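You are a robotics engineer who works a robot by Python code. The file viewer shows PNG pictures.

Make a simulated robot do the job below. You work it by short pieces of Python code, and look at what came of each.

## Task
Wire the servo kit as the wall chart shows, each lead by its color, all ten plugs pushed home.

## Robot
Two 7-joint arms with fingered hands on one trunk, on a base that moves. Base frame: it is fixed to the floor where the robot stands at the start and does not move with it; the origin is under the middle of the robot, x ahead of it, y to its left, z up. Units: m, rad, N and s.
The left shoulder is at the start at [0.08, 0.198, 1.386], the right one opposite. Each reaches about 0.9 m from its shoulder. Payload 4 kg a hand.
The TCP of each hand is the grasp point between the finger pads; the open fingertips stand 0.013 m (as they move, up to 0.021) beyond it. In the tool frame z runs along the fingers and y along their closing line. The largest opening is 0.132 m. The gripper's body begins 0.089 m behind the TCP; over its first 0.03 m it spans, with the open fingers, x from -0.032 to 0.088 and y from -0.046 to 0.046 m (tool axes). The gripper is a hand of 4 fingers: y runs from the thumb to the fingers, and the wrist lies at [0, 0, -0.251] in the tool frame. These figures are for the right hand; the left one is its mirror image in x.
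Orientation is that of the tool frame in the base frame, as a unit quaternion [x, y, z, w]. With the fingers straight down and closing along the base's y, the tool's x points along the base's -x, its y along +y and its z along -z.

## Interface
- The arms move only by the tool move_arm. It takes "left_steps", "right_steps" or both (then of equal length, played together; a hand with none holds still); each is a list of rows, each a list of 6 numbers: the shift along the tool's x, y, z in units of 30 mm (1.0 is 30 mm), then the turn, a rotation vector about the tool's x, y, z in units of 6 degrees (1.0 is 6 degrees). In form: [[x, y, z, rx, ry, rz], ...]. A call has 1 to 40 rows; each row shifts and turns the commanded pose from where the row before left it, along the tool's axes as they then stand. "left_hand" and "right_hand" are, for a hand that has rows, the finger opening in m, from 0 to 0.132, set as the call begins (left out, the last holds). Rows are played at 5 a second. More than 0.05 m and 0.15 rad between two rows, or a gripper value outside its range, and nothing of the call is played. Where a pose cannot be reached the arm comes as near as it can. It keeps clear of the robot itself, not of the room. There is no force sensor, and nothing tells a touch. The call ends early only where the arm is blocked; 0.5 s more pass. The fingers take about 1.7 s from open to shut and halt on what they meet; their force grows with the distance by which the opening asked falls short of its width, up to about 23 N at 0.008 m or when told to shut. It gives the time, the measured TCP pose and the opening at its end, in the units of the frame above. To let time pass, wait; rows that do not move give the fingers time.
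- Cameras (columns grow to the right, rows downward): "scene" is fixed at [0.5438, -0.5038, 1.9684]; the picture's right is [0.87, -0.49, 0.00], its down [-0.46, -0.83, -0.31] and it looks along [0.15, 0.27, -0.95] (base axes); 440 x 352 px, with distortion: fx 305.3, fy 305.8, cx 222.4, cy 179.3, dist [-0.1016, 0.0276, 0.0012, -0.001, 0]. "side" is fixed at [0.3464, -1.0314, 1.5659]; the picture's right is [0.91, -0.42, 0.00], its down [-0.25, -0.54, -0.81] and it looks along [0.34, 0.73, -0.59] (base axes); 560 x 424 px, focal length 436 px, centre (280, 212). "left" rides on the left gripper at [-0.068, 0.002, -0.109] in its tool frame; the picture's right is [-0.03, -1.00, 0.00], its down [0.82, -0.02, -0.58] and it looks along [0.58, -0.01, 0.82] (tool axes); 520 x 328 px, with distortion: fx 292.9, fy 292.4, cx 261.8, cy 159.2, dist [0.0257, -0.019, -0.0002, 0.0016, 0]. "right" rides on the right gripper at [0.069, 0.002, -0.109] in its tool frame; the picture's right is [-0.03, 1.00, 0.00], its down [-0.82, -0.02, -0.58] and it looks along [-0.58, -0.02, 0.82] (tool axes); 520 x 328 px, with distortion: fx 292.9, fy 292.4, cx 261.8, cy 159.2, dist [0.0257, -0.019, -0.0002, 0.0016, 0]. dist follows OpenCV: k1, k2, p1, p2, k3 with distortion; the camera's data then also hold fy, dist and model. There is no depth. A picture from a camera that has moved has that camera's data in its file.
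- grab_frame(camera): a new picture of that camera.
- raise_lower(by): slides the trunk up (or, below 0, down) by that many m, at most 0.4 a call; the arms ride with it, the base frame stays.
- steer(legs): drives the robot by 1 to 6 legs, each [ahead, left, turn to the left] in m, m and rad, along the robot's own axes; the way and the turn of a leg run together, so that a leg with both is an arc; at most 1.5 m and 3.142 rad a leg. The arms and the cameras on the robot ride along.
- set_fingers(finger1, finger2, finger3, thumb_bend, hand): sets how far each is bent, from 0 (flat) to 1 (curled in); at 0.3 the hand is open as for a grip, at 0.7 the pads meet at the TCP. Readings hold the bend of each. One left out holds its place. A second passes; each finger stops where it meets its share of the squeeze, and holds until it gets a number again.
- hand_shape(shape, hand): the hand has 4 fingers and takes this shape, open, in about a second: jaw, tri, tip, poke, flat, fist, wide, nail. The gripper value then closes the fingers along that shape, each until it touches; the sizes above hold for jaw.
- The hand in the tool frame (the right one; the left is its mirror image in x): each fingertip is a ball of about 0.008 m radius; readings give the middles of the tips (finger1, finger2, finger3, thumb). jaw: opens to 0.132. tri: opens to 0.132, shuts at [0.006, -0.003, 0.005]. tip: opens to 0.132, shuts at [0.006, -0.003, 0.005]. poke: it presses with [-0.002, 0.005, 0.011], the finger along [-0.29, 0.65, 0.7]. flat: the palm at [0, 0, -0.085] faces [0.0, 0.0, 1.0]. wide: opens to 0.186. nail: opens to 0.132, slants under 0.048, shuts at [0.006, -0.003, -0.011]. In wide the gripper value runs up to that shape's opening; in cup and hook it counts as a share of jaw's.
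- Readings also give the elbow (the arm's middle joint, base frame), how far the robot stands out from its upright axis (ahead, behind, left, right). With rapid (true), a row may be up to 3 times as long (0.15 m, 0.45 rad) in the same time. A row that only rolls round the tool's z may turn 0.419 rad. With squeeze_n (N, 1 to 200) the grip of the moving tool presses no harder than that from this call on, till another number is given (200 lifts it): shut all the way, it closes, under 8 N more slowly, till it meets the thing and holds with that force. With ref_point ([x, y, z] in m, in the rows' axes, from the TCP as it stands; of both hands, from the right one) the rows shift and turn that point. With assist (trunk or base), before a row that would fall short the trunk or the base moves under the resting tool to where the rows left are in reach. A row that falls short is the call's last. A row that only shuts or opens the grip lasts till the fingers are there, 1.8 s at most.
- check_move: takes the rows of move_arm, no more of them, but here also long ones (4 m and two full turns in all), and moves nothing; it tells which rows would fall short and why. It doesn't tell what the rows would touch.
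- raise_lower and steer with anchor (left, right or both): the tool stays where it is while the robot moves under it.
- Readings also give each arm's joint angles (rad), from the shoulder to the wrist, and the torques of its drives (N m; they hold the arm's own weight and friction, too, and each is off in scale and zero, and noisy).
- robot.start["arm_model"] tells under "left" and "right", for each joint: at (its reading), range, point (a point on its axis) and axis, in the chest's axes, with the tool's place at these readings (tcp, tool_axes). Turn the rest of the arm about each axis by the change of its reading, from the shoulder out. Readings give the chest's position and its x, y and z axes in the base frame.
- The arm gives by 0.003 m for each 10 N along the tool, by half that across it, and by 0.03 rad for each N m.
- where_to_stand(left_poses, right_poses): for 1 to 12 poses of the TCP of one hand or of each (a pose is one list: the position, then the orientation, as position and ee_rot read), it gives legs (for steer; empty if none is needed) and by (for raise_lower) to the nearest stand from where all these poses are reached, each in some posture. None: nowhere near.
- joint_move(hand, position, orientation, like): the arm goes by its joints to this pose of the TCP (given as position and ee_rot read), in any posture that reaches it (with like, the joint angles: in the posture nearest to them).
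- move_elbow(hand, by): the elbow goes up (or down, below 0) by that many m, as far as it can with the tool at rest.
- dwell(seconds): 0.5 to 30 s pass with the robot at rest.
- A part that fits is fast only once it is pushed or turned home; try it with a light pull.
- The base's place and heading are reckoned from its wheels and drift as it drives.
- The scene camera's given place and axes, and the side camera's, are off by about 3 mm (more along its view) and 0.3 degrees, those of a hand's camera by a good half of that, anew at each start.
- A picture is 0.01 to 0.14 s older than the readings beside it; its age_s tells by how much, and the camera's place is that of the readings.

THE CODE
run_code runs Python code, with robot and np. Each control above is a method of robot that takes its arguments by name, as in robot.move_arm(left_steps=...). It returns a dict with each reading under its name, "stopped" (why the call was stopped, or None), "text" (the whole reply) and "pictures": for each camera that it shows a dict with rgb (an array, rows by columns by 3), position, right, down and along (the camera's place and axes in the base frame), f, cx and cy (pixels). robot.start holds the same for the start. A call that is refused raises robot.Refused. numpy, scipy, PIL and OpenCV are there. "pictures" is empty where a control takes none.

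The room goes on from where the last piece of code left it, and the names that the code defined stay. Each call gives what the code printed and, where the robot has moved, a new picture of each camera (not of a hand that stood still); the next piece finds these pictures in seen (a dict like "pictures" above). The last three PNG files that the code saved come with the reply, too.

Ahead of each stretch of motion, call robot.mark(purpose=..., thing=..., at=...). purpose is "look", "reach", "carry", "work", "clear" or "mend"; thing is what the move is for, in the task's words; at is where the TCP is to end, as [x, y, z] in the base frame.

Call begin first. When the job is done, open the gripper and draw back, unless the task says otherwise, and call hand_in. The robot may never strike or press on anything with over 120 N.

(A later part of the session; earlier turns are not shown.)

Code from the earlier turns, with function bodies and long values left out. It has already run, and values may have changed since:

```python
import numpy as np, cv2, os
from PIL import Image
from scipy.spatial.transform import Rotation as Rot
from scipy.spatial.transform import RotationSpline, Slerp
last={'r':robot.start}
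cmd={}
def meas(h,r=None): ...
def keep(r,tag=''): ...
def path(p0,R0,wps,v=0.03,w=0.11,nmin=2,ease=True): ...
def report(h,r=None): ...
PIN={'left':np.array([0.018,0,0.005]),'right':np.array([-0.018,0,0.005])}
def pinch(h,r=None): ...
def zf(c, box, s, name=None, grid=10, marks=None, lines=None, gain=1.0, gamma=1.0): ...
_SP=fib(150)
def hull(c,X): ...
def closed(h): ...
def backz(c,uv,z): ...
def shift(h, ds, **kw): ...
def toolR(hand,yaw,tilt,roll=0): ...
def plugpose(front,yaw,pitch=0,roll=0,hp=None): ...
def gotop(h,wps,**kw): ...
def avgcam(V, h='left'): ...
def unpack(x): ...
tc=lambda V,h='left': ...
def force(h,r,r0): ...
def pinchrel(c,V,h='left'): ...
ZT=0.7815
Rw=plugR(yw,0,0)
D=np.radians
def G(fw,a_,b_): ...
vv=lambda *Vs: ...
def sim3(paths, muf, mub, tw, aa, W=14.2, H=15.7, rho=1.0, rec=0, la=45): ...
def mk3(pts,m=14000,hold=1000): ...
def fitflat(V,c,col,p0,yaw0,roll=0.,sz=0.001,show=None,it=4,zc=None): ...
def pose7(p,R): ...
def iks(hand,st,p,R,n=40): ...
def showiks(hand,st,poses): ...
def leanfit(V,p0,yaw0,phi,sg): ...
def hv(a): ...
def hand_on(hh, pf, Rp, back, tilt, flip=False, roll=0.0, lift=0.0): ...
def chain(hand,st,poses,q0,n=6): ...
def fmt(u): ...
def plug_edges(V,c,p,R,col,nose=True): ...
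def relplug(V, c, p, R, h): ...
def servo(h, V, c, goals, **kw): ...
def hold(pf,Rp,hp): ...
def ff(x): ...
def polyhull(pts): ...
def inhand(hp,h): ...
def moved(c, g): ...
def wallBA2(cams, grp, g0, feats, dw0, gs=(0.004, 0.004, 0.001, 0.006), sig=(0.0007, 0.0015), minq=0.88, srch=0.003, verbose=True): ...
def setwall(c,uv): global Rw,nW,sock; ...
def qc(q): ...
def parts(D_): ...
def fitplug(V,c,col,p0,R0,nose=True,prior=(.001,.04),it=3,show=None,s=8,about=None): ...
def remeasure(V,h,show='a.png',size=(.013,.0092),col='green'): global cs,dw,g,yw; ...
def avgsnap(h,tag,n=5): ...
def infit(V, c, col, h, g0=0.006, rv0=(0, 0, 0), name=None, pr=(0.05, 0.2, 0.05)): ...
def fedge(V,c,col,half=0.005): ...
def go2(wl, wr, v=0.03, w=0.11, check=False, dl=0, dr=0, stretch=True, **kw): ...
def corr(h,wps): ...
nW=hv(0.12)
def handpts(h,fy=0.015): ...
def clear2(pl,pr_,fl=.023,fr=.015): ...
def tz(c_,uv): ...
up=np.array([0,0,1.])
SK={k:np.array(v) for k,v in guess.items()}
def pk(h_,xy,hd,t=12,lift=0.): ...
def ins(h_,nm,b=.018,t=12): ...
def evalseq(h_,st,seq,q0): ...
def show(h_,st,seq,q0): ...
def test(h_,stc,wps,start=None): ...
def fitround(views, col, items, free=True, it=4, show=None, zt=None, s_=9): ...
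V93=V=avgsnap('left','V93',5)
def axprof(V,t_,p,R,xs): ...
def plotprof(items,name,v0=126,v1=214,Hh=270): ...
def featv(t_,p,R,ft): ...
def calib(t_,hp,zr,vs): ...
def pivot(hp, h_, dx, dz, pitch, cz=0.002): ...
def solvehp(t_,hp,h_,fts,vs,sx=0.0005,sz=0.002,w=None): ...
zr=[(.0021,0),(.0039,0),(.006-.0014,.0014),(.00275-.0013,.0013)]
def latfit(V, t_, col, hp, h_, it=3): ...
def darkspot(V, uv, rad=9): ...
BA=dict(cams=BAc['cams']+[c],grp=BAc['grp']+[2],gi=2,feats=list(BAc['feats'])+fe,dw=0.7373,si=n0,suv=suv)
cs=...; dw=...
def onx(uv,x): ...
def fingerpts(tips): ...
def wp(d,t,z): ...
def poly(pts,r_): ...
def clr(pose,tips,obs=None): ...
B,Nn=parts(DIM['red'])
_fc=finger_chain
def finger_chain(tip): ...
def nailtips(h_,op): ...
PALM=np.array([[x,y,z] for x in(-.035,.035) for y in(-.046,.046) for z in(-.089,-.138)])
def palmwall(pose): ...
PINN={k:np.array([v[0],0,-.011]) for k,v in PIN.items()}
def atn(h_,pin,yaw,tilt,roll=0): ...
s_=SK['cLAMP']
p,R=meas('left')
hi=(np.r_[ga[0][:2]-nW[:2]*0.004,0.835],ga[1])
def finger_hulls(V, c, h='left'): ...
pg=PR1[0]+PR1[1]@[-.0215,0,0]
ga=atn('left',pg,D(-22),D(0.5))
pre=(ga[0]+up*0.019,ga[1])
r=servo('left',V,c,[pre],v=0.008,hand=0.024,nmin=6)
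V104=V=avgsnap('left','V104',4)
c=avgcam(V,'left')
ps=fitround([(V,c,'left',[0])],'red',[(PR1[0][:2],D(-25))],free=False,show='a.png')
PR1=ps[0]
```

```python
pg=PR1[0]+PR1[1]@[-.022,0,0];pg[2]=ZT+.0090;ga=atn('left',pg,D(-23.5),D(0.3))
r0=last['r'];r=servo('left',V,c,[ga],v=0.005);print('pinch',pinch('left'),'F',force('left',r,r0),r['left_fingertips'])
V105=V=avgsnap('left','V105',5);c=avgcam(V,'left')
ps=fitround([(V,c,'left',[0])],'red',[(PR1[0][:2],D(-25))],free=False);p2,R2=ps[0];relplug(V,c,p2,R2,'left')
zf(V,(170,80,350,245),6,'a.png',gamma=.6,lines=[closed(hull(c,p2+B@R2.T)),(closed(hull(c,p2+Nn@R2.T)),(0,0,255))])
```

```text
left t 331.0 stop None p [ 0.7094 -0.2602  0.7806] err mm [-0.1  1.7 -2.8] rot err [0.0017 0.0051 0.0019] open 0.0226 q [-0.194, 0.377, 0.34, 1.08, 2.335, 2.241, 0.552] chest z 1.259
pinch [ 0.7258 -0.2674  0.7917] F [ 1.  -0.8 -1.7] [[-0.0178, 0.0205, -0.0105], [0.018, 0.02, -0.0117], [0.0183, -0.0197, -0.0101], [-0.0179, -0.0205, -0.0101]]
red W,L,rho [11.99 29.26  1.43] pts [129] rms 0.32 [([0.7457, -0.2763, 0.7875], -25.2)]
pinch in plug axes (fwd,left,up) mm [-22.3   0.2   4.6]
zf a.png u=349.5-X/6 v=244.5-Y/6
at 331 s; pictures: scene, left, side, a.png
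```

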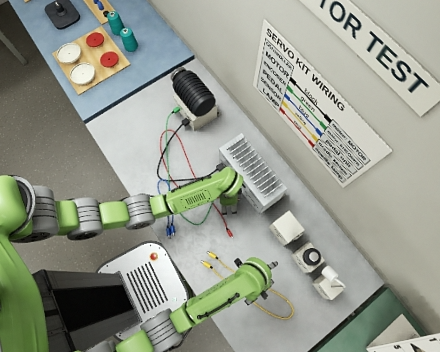

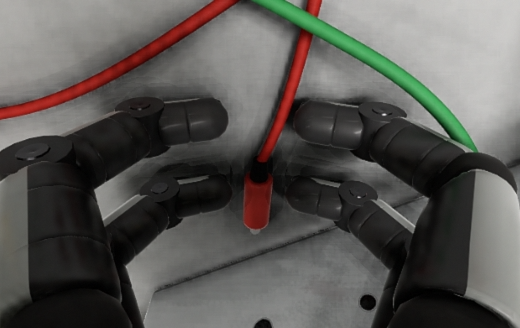

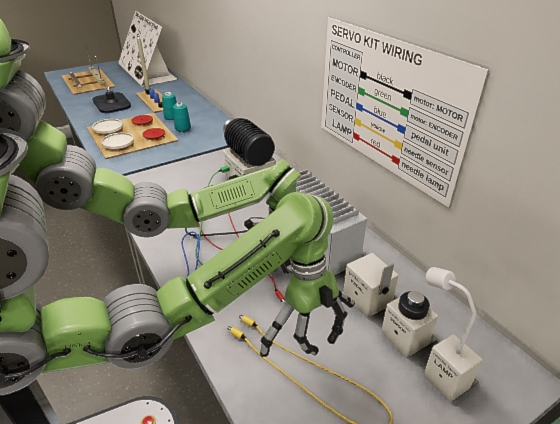

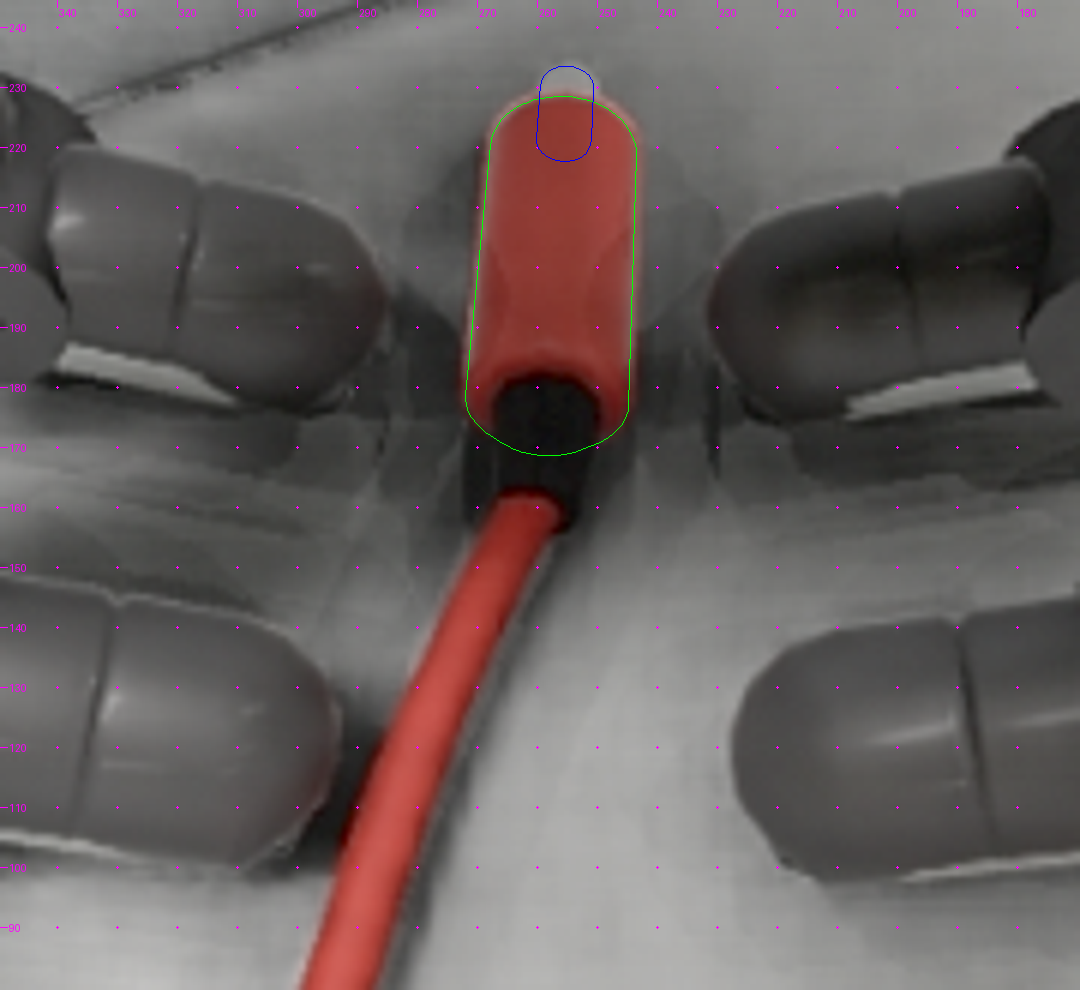

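```python
r0=last['r'];r=shift('left',[-up*0.0016],v=0.002);print('F',force('left',r,r0),r['left_fingertips'])
V106=V=avgsnap('left','V106',5);c=avgcam(V,'left');t_=tc(V,'left')
its=[]
for nm,Vv in [('V105',V105),('V106',V106)]:
    cc=avgcam(Vv,'left');uv,pr_=axprof(Vv,cc,p2,R2,np.linspace(-.05,.026,400));its.append((nm,uv[:,1],pr_))
plotprof(its,'b.png',v0=154,v1=242)
ps=fitround([(V,c,'left',[0])],'red',[(p2[:2],D(-25))],free=False);p2,R2=ps[0];relplug(V,c,p2,R2,'left')
zf(V,(170,80,350,245),6,'a.png',gamma=.6)
```

```text
left t 331.5 stop None p [ 0.7099 -0.2595  0.7796] err mm [ 0.4  2.4 -2.2] rot err [0.0036 0.0047 0.0019] open 0.0237 q [-0.194, 0.375, 0.339, 1.082, 2.337, 2.236, 0.552] chest z 1.259
pinch [ 0.7263 -0.2667  0.7907]
F [-2.   1.3  1.2] [[-0.0178, 0.0205, -0.0105], [0.018, 0.02, -0.0117], [0.0183, -0.0197, -0.0101], [-0.0187, -0.0197, -0.0104]]
red W,L,rho [11.99 29.26  1.43] pts [130] rms 0.26 [([0.7463, -0.2765, 0.7875], -25.3)]
pinch in plug axes (fwd,left,up) mm [-23.1   0.3   2.8]
zf a.png u=349.5-X/6 v=244.5-Y/6
at 332 s; pictures: scene, side, b.png, a.png
```

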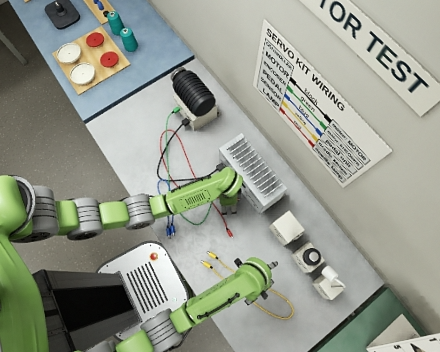

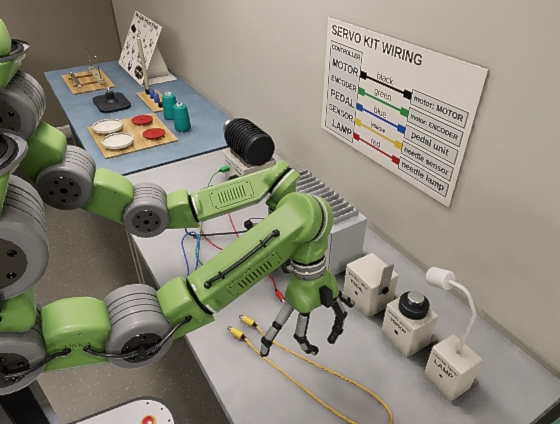

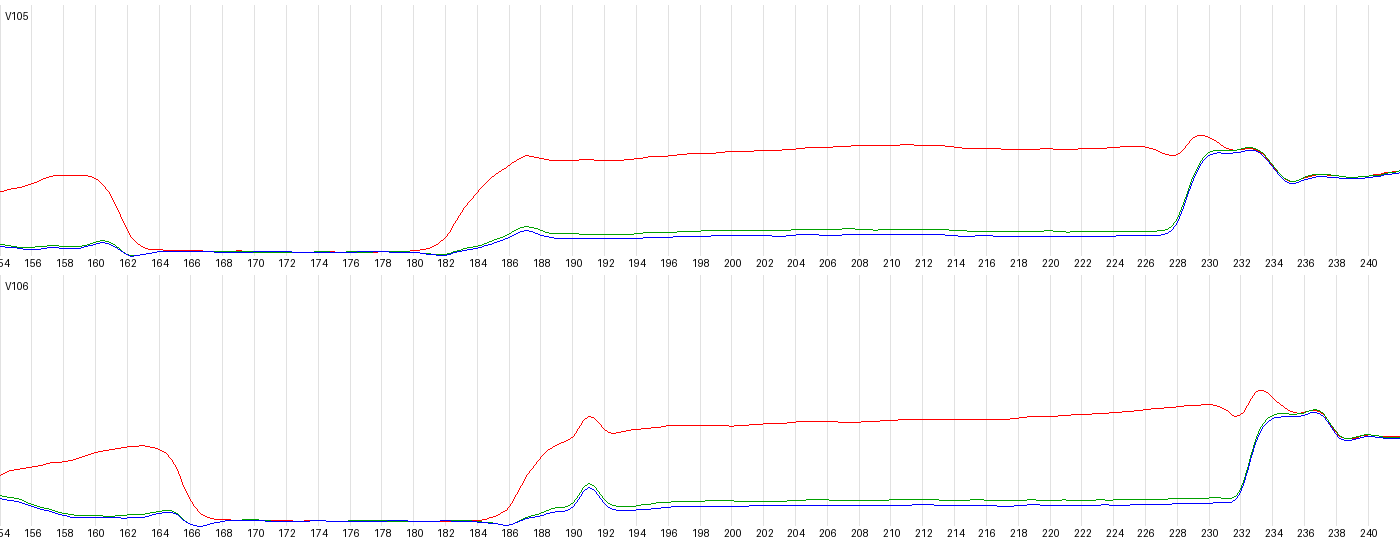

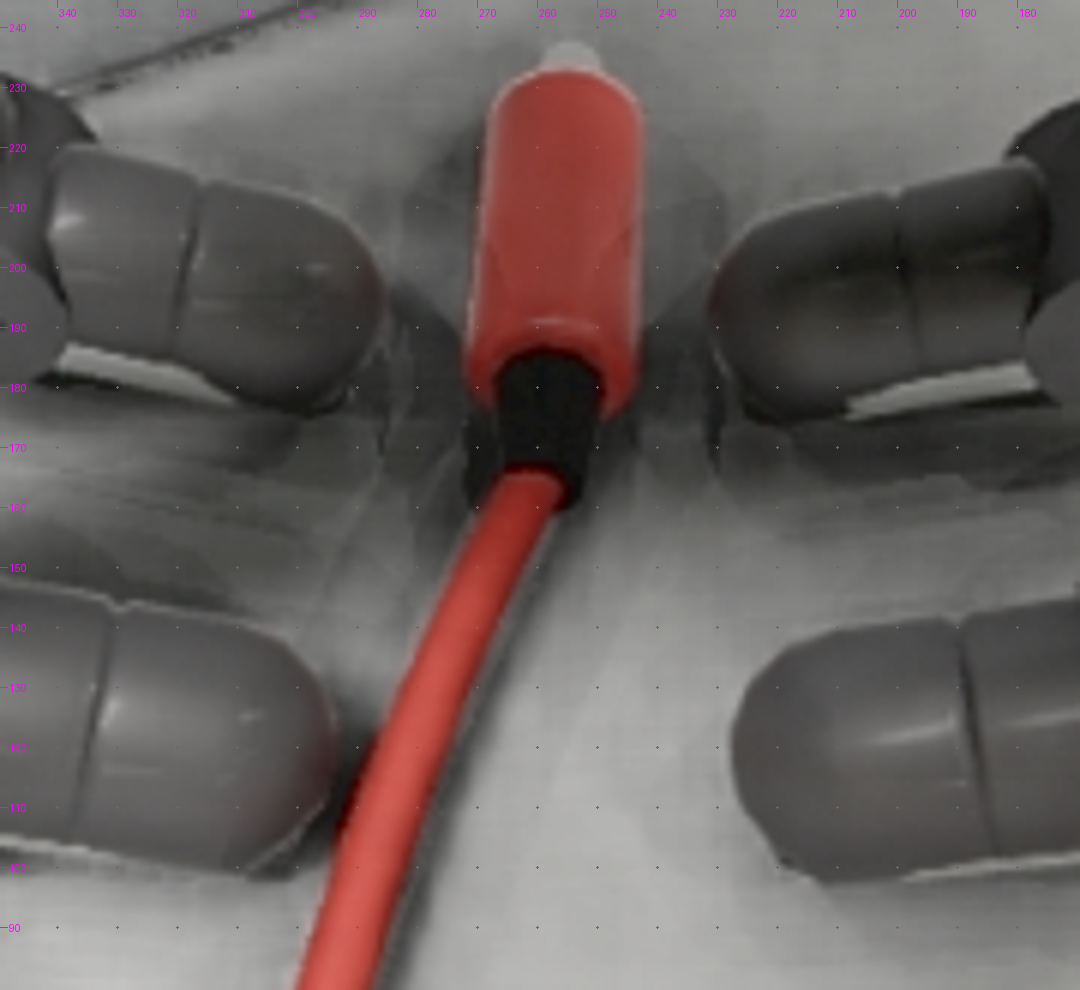

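```python
r0=last['r'];r=shift('left',[-up*0.0013+R2[:,0]*0.0006],v=0.002);print('F',force('left',r,r0),r['left_fingertips'])
V107=avgsnap('left','V107',4)
r=keep(robot.move_arm(left_steps=[[0.]*6],left_hand=0.0,squeeze_n=5));report('left');print(r['left_bend'],r['left_fingertips'],'F',force('left',r,r0),pinch('left'))
V108=V=avgsnap('left','V108',5);c=avgcam(V,'left')
its=[]
for nm,Vv in [('V106',V106),('V107',V107),('V108',V108)]:
    cc=avgcam(Vv,'left');uv,pr_=axprof(Vv,cc,p2,R2,np.linspace(-.05,.026,400));its.append((nm,uv[:,1],pr_))
plotprof(its,'b.png',v0=154,v1=242)
zf(V,(170,80,350,245),6,'a.png',gamma=.6)
```

```text
left t 332.1 stop None p [ 0.7091 -0.2601  0.7787] err mm [-0.9  2.  -1.8] rot err [0.0012 0.0032 0.0019] open 0.0242 q [-0.194, 0.379, 0.333, 1.079, 2.342, 2.229, 0.559] chest z 1.259
pinch [ 0.7255 -0.2673  0.7898]
F [ 1.7 -0.9 -0.9] [[-0.0178, 0.0205, -0.0105], [0.018, 0.02, -0.0117], [0.0183, -0.0197, -0.0101], [-0.0175, -0.0203, -0.0108]]
left t 333.8 stop None p [ 0.7092 -0.2602  0.7782] err mm [-0.8  1.9 -2.3] rot err [0.0032 0.0028 0.0019] open 0.0044 q [-0.192, 0.38, 0.332, 1.075, 2.344, 2.227, 0.559] chest z 1.259
[0.75, 0.72, 0.73, 0.6] [[-0.0189, 0.0058, -0.0095], [0.0179, 0.0133, -0.0102], [0.0184, -0.0122, -0.0115], [-0.0181, -0.0101, -0.0101]] F [ 1.1 -0.4 -0.7] [ 0.7256 -0.2674  0.7893]
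zf a.png u=349.5-X/6 v=244.5-Y/6
at 334 s; pictures: scene, left, side, b.png, a.png
```

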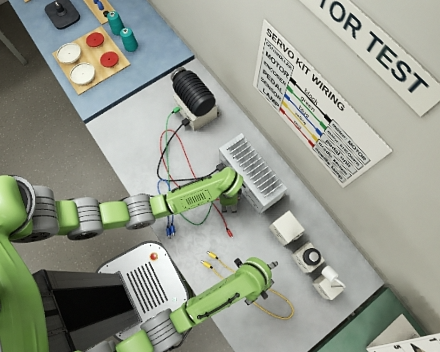

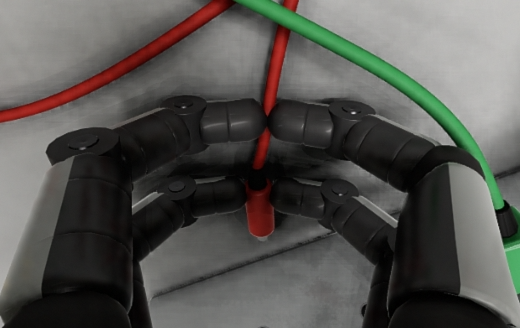

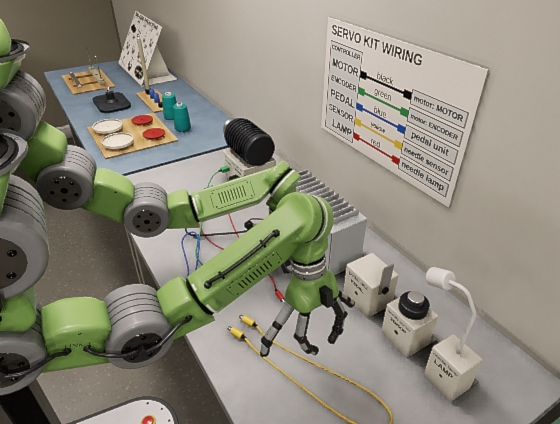

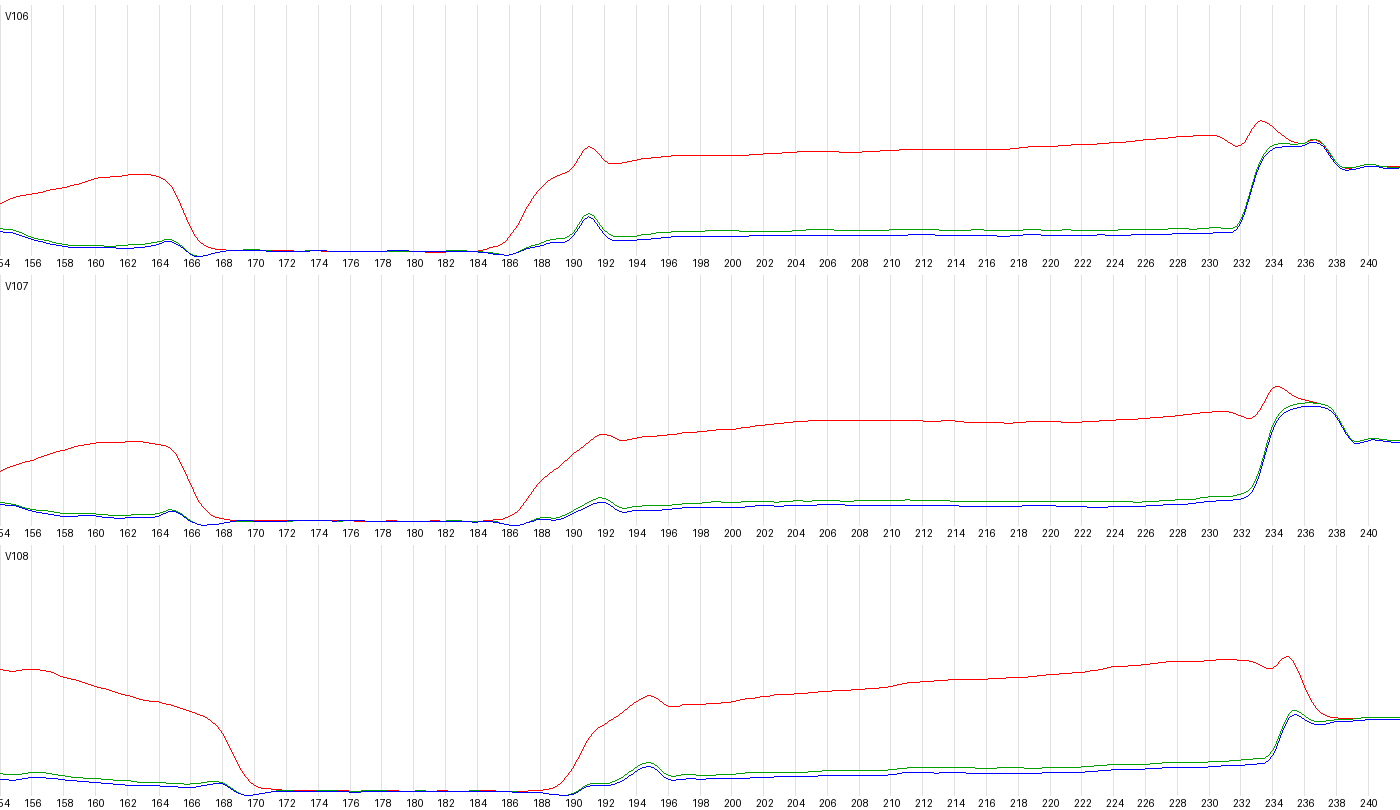

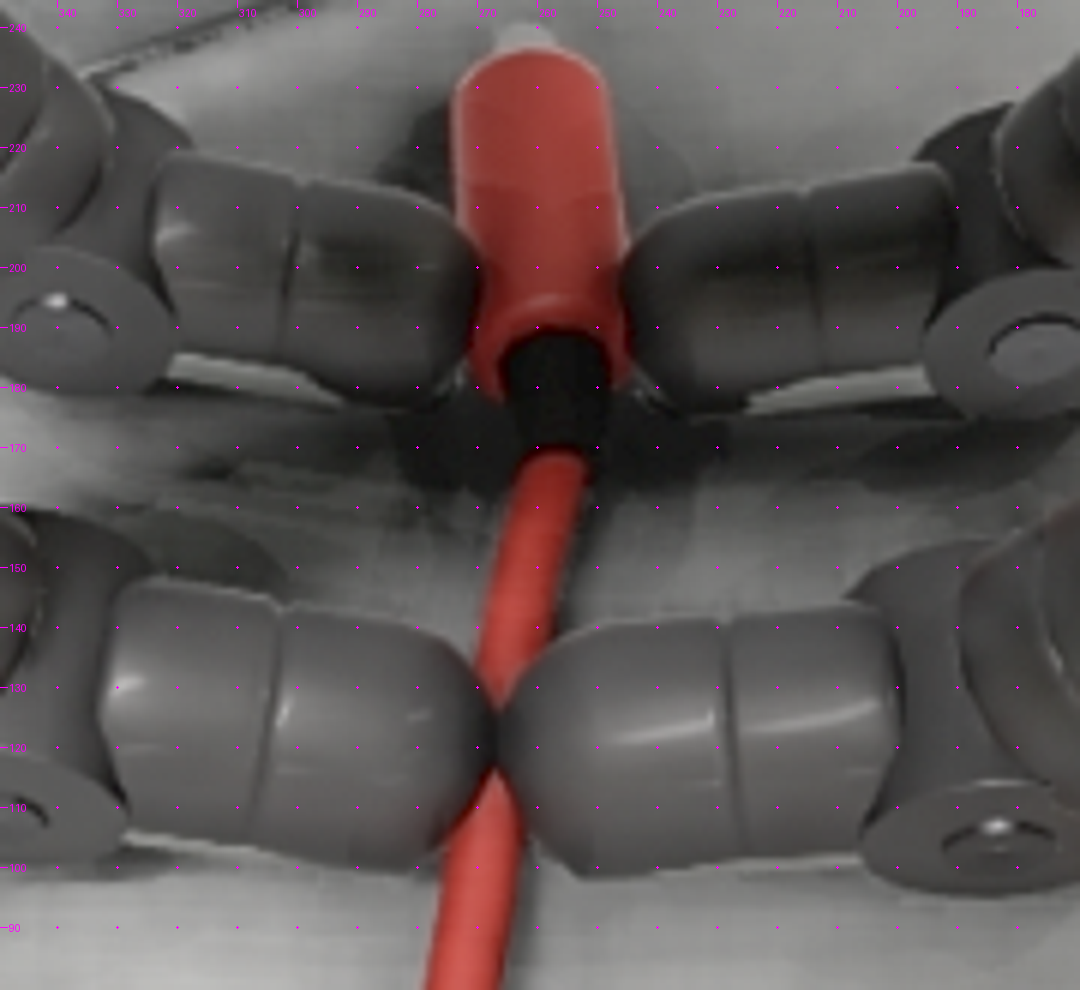

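```python
r=keep(robot.move_arm(left_steps=[[0.]*6]*3,left_hand=0.0,squeeze_n=20));report('left');print(r['left_bend'],r['left_fingertips'],'F',force('left',r,r0),pinch('left'))
V109=V=avgsnap('left','V109',5);c=avgcam(V,'left')
ps=fitround([(V,c,'left',[0])],'red',[(p2[:2]+R2[:2,:2]@[.001,.002],D(-20))],free=False,it=6);p3,R3=ps[0];pt,Rt=relplug(V,c,p3,R3,'left');HP0=(Rt.T@(p3-pt),Rt.T@R3);inhand(HP0,'left')
robot.mark(purpose='carry',thing='red plug to controller LAMP socket',at=[float(x) for x in cmd['left'][0]+up*0.02])
r=shift('left',[up*0.022-nW*0.002],v=0.005);print(r['left_fingertips'])
V110=V=avgsnap('left','V110',5);t_=tc(V,'left')
its=[]
for nm,Vv in [('V108',V108),('V109',V109),('V110',V110)]:
    uv,pr_=axprof(Vv,t_,*HP0,np.linspace(-.05,.026,400));its.append((nm,uv[:,1],pr_))
plotprof(its,'b.png',v0=158,v1=246)
a=zf(V109,(205,95,315,250),6,None,gamma=.6,lines=[closed(hull(t_,HP0[0]+B@HP0[1].T))]);b=zf(V110,(205,95,315,250),6,None,gamma=.6,lines=[closed(hull(t_,HP0[0]+B@HP0[1].T))]);Image.fromarray(np.hstack([np.array(a),np.array(b)])).save('a.png')
```

```text
left t 335.0 stop None p [ 0.7093 -0.2598  0.7775] err mm [-0.7  2.3 -3. ] rot err [0.0012 0.0032 0.0019] open 0.0026 q [-0.192, 0.379, 0.332, 1.077, 2.346, 2.225, 0.56] chest z 1.259
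[0.76, 0.73, 0.74, 0.86] [[-0.0185, 0.0036, -0.0113], [0.0184, 0.0126, -0.0121], [0.0188, -0.0117, -0.0122], [-0.0191, -0.0084, -0.0106]] F [ 0.3 -0.   0.8] [ 0.7257 -0.267   0.7886]
red W,L,rho [11.99 29.26  1.43] pts [71] rms 0.51 [([0.7486, -0.2741, 0.7875], -18.6)]
pinch in plug axes (fwd,left,up) mm [-23.9   0.4   0.9]
pinch in plug [-23.9   0.4   0.9] plug ypr in hand [ 4.8  0.4 -0.2]
left t 336.7 stop None p [ 0.7082 -0.2601  0.7995] err mm [ 0.2  2.2 -3. ] rot err [0.0012 0.0032 0.0019] open 0.0021 q [-0.195, 0.356, 0.393, 1.098, 2.281, 2.325, 0.496] chest z 1.259
pinch [ 0.7246 -0.2673  0.8106]
[[-0.0177, 0.0045, -0.0123], [0.0184, 0.0126, -0.0121], [0.0188, -0.0117, -0.0122], [-0.0194, -0.0072, -0.0111]]
zf None u=314.5-X/6 v=249.5-Y/6
zf None u=314.5-X/6 v=249.5-Y/6
at 337 s; pictures: scene, left, side, b.png, a.png
```

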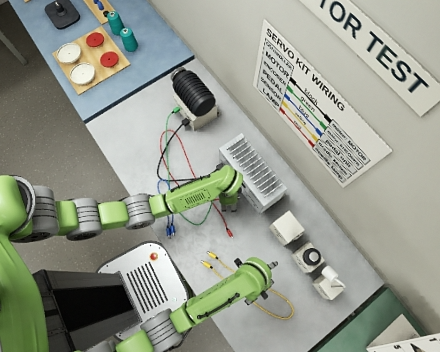

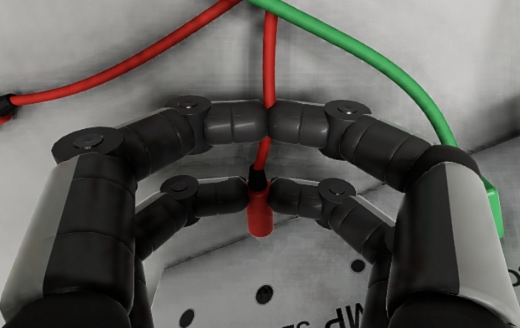

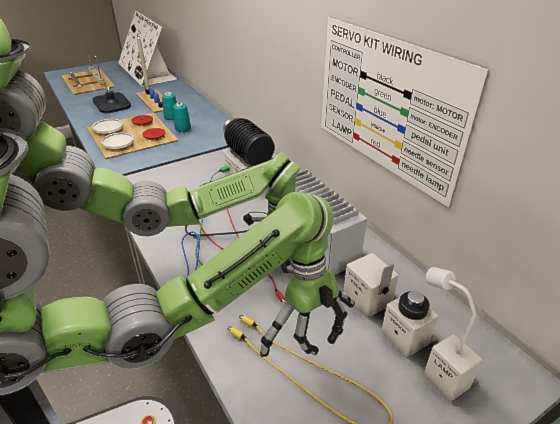

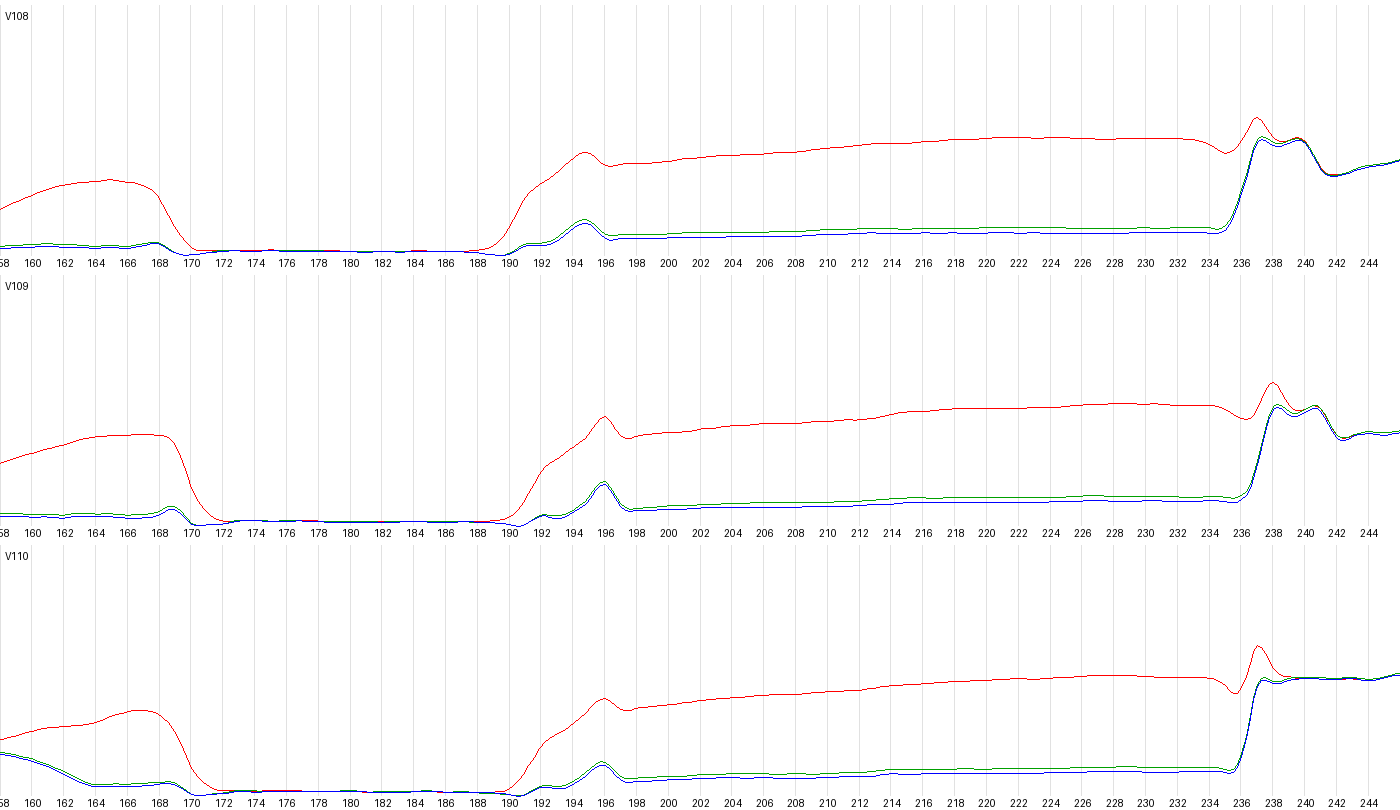

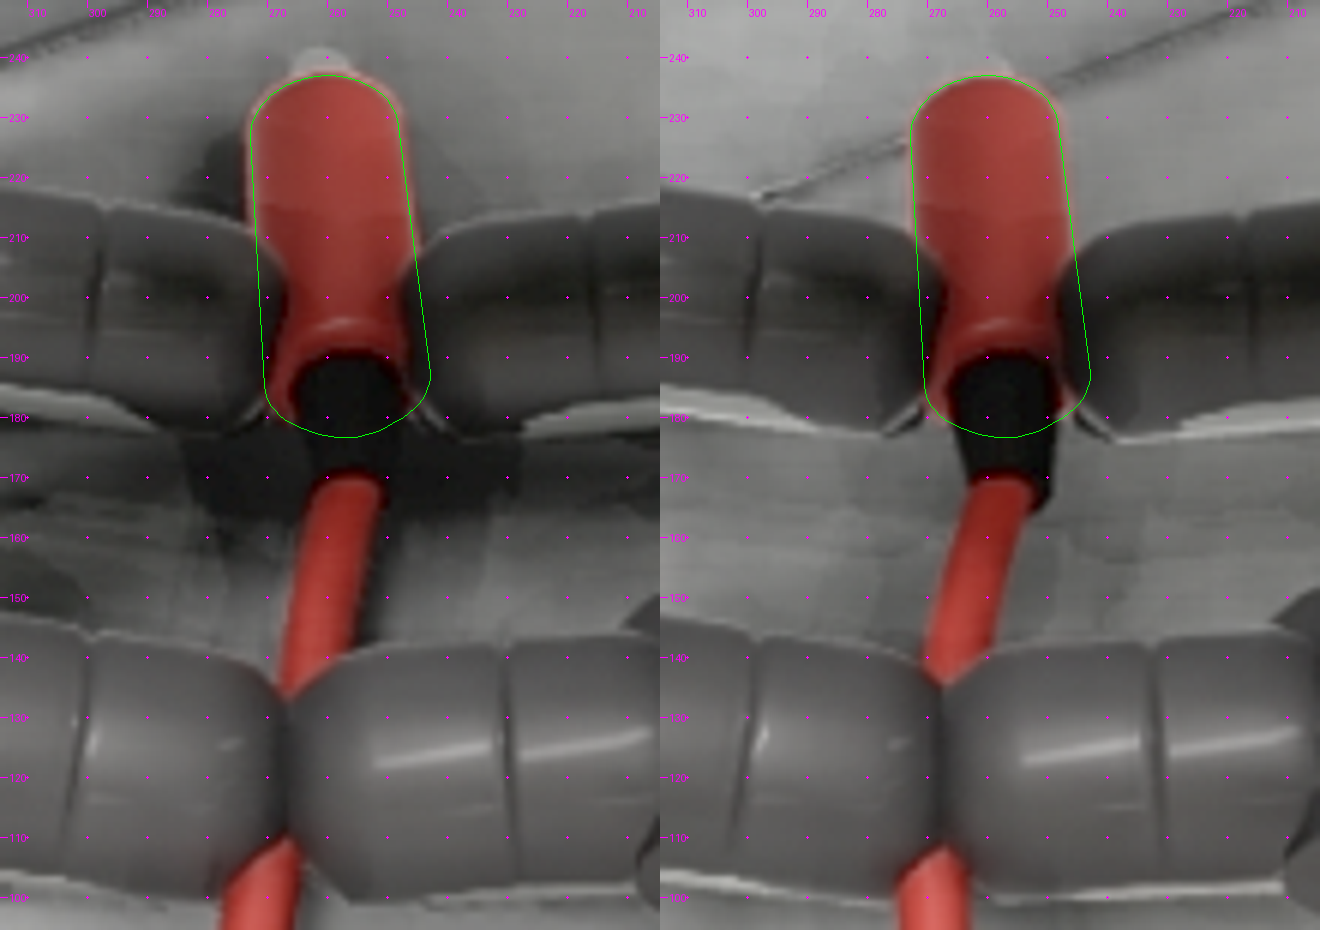

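```python
ftn=calib(t_,HP0,zr,[169.7,191.3,237.2,241.5]);print(np.round(1e3*np.array(ftn),1).tolist())
hN=solvehp(t_,HP0,'left',ftn[:3],[169.5,191.3,236.4]);HP=latfit(V110,t_,'red',hN,'left');inhand(HP,'left')
sr=backz(avgcam(V93,'left'),[BA['suv']],0.8235)[0];print(sr)
tips=np.array(last['r']['left_fingertips'])
goal=plugpose(sr-nW*(0.0076+0.012)+up*0.0005,0.12+0.005,0,D(6))
p,R=meas('left');mid=(0.5*(p+goal[0])+up*0.008-nW*0.003,Slerp([0,1],Rot.from_matrix([R,goal[1]]))(0.45).as_matrix())
ps=path(p,R,[mid,goal],0.008,0.07);print([clr(a,tips)['green'][0] for a in ps],[clr(a,tips)['wall'] for a in ps],[palmwall(a) for a in ps])
fin=plugpose(sr,0.125,0,D(6));print(clr(fin,tips),palmwall(fin))
robot.mark(purpose='carry',thing='red plug to controller LAMP socket',at=[float(x) for x in goal[0]])
r=gotop('left',[mid,goal],v=0.008,w=0.07);print(r['left_fingertips'])
V111=V=avgsnap('left','V111',5);e,Rrel=remeasure(V,'left',size=(.0067,),col='red');pinchrel(cs[-1],V,'left')
its=[]
for nm,Vv in [('V110',V110),('V111',V111)]:
    uv,pr_=axprof(Vv,t_,*HP,np.linspace(-.05,.026,400));its.append((nm,uv[:,1],pr_))
plotprof(its,'b.png',v0=162,v1=250)
```

```text
[[-38.3, 2.1, 0.0], [-28.1, 3.9, 0.0], [-1.7, 4.6, 1.4], [5.5, 1.4, 1.3]]
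slip fwd,up mm [-0.09 -0.1 ] nose-up deg -0.8 res px [ 0.16 -0.19  0.04]
side mm 0.23 yaw -1.1 bias 0.06 pts 71 rms 0.44
pinch in plug [-23.8   0.    1. ] plug ypr in hand [ 3.7  1.2 -0.3]
[ 0.7722 -0.2365  0.8235]
[15, 17, 19, 21, 20, 18, 16, 14, 13] [14, 16, 18, 21, 23, 25, 26, 27, 27] [14, 15, 18, 20, 21, 23, 24, 24, 24]
{'black': (46, 2), 'green': (7, 2), 'wall': 7, 'low': [35.0, 34.4, 37.2, 35.1]} 5
left t 338.9 stop None p [ 0.7114 -0.242   0.8135] err mm [ 0.3  2.  -3.4] rot err [ 0.0008  0.0055 -0.0039] open 0.0021 q [-0.211, 0.387, 0.384, 1.103, 2.105, 2.416, 0.876] chest z 1.259
[[-0.0177, 0.0045, -0.0123], [0.0183, 0.0113, -0.0122], [0.0188, -0.0117, -0.0122], [-0.0194, -0.0072, -0.0111]]
wall [0.7372 0.1206] seen [14, 8, 9, 15, 10, 19, 17, 12] cost 9/290 offset mm [[-1.1, -1.7, -0.5, 1.2], [-0.5, -0.3, 0.2, -6.9]] last cam [ 0.1 -0.1  0.2]
tip from socket (in, left, up) mm [-12.1   -0.38   0.77] yaw,pitch(down),roll deg [-0.5  0.1  6. ]
zf None u=299.5-X/9 v=282.5-Y/9
zf None u=299.5-X/9 v=282.5-Y/9
pinch from socket (in,left,up) mm [-43.5  -0.2   1.8] tilt 1.1 roll 6.3 yaw -4.2
at 339 s; pictures: scene, left, side, a.png, b.png
```

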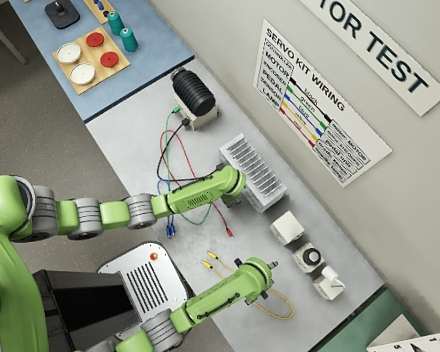

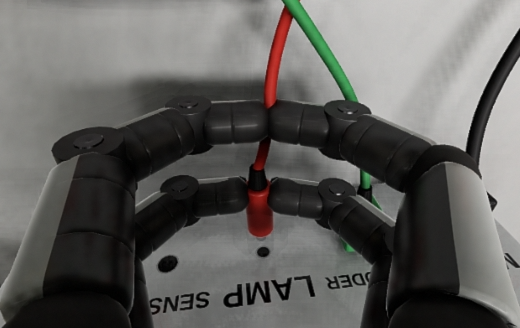

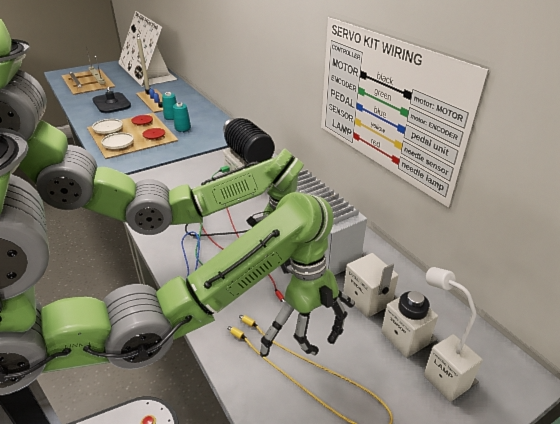

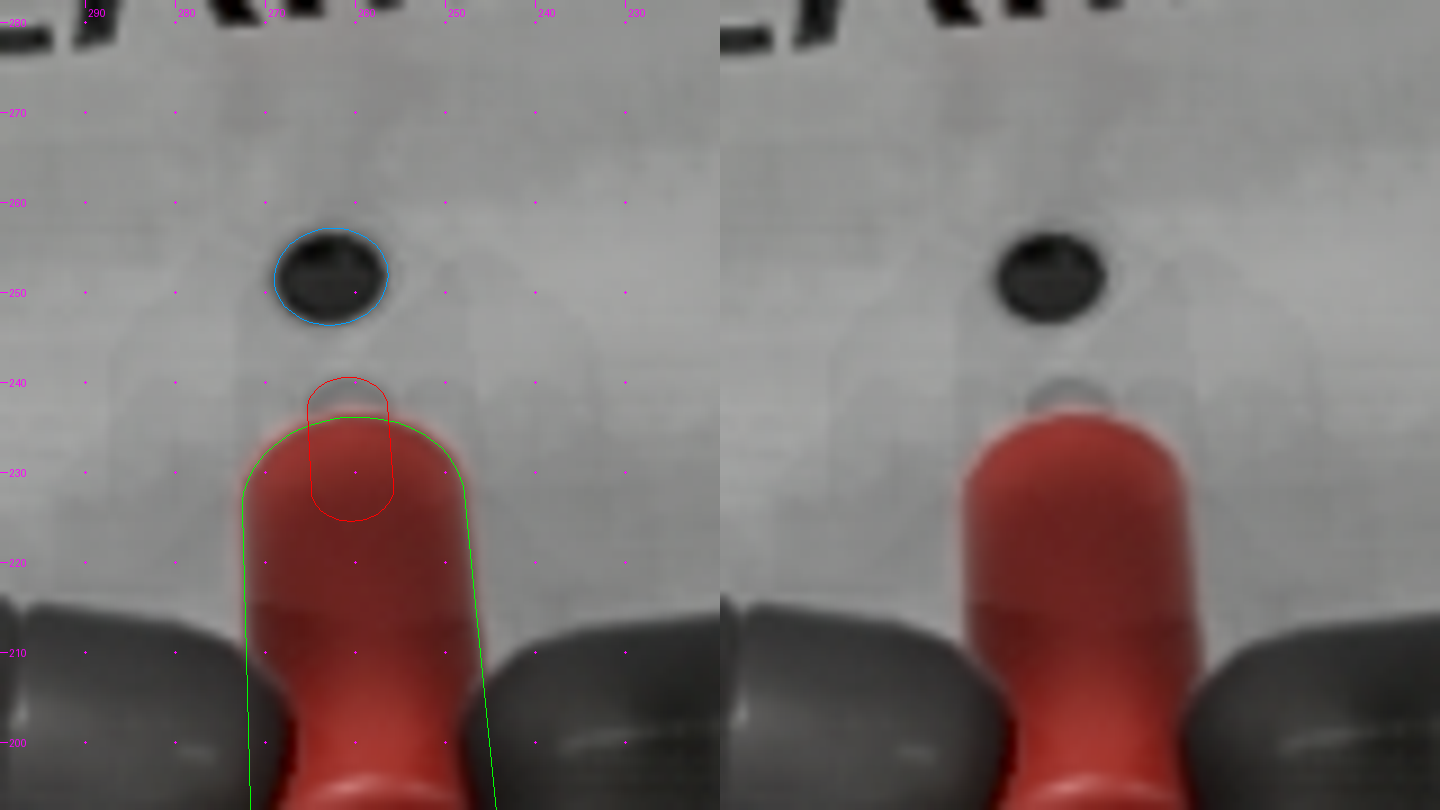

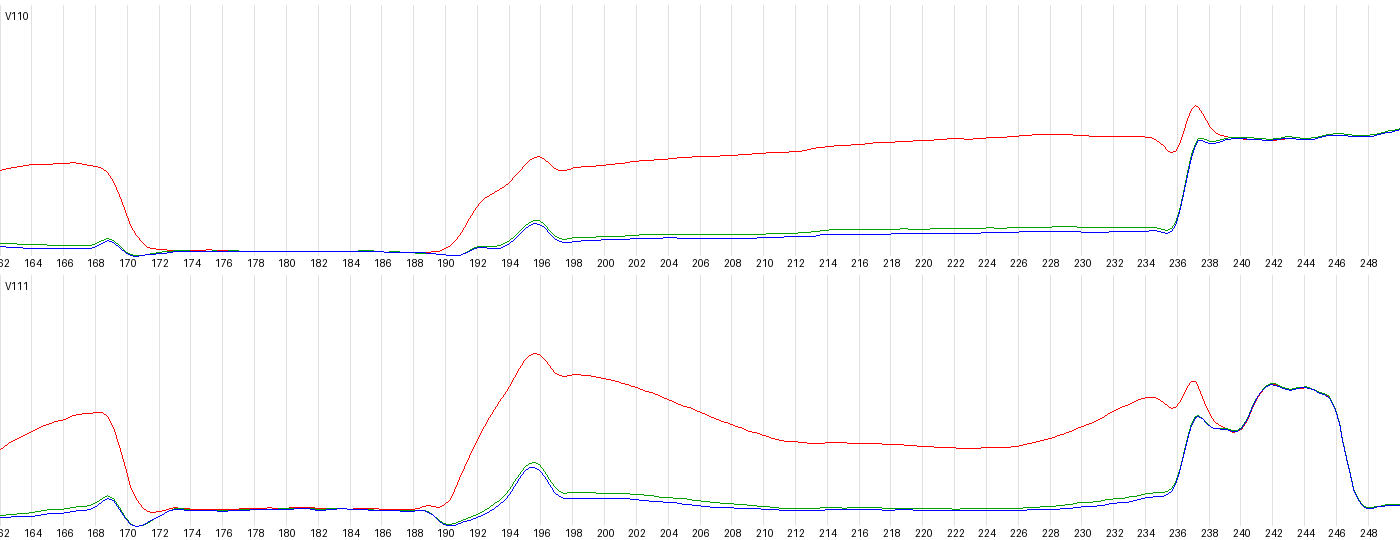

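```python
def toaxis(h_,e,gap,aim=(0,0),**kw):
    dp=Rw@(np.array([-gap,aim[0],aim[1]])-e);lat=dp-(dp@nW)*nW
    return shift(h_,[lat+0.4*(dp-lat),dp],**kw)
r=toaxis('left',e,0.002,v=0.004)
V112=V=avgsnap('left','V112',5);e,Rrel=remeasure(V,'left',size=(.0067,),col='red');pinchrel(cs[-1],V,'left')
```

```text
left t 340.0 stop None p [ 0.7205 -0.2397  0.8128] err mm [-0.6  2.7 -3.3] rot err [ 0.0008  0.0055 -0.0039] open 0.0021 q [-0.204, 0.431, 0.353, 1.072, 2.133, 2.379, 0.897] chest z 1.259
pinch [ 0.7384 -0.2399  0.8239]
wall [0.7372 0.1212] seen [14, 8, 8, 15, 9, 18, 17, 12] cost 11/284 offset mm [[-1.1, -1.8, -0.5, 0.6], [-0.7, -0.6, 0.2, -8.1]] last cam [-0.1 -0.2  0.1]
tip from socket (in, left, up) mm [-2.93  0.07 -0.29] yaw,pitch(down),roll deg [-0.6  0.1  6. ]
zf None u=299.5-X/9 v=282.5-Y/9
zf None u=299.5-X/9 v=282.5-Y/9
pinch from socket (in,left,up) mm [-34.3   0.3   0.7] tilt 1.2 roll 6.3 yaw -4.3
at 340 s; pictures: scene, left, side, a.png
```

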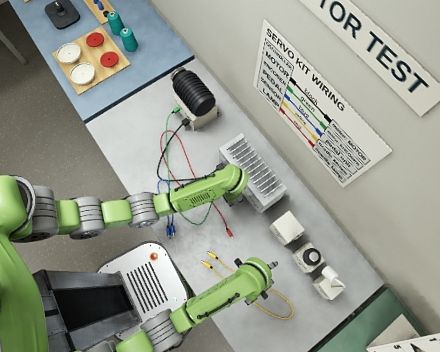

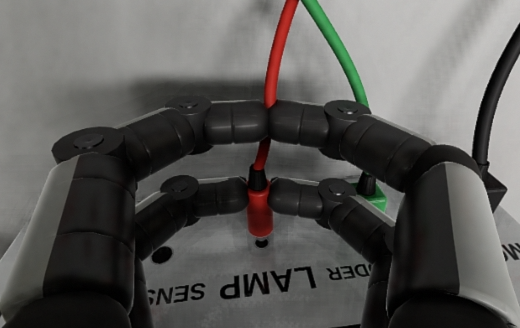

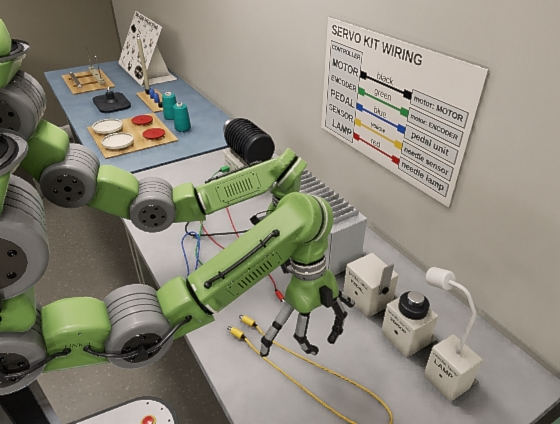

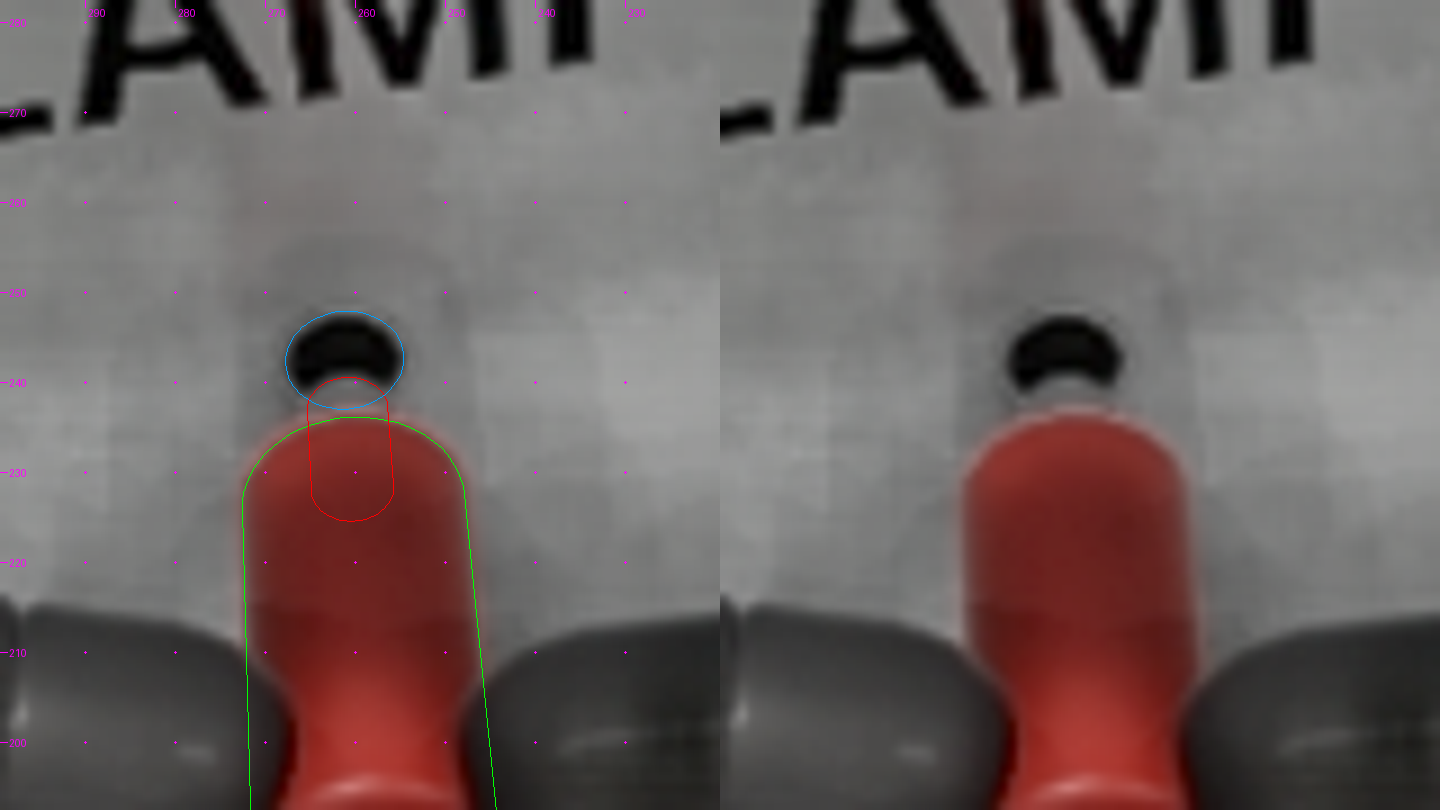

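```python
robot.mark(purpose='work',thing='red plug into controller LAMP socket',at=[float(x) for x in cmd['left'][0]+nW*0.011])
r0=last['r'];r=shift('left',[nW*0.002+up*0.0005,nW*0.007+up*0.0007],v=0.002);print('F',force('left',r,r0),r['left_fingertips'])
V113=V=avgsnap('left','V113',5);e,Rrel=remeasure(V,'left',size=(.0067,),col='red');pinchrel(cs[-1],V,'left')
its=[]
for nm,Vv in [('V112',V112),('V113',V113)]:
    uv,pr_=axprof(Vv,t_,*HP,np.linspace(-.05,.026,400));its.append((nm,uv[:,1],pr_))
plotprof(its,'b.png',v0=162,v1=250)
```

```text
left t 341.4 stop None p [ 0.7252 -0.2395  0.8122] err mm [-2.8  2.  -4.6] rot err [ 0.0028  0.0037 -0.006 ] open 0.0021 q [-0.201, 0.456, 0.335, 1.052, 2.147, 2.358, 0.911] chest z 1.2603
pinch [ 0.7431 -0.2398  0.8234]
F [ 7.5 -0.8 -0.9] [[-0.0177, 0.0045, -0.0123], [0.0183, 0.0113, -0.0122], [0.0188, -0.0117, -0.0122], [-0.0194, -0.0072, -0.0111]]
wall [0.7372 0.1202] seen [14, 8, 9, 15, 9, 18, 17, 10] cost 9/284 offset mm [[-1.1, -1.7, -0.5, 0.8], [-0.5, -0.4, 0.3, -6.5]] last cam [ 0.1 -0.2  0.3]
tip from socket (in, left, up) mm [ 1.62 -0.38  0.05] yaw,pitch(down),roll deg [-0.5 -0.   6. ]
zf None u=299.5-X/9 v=282.5-Y/9
zf None u=299.5-X/9 v=282.5-Y/9
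pinch from socket (in,left,up) mm [-29.8  -0.2   1. ] tilt 1.3 roll 6.3 yaw -4.2
at 341 s; pictures: scene, left, side, a.png, b.png
```

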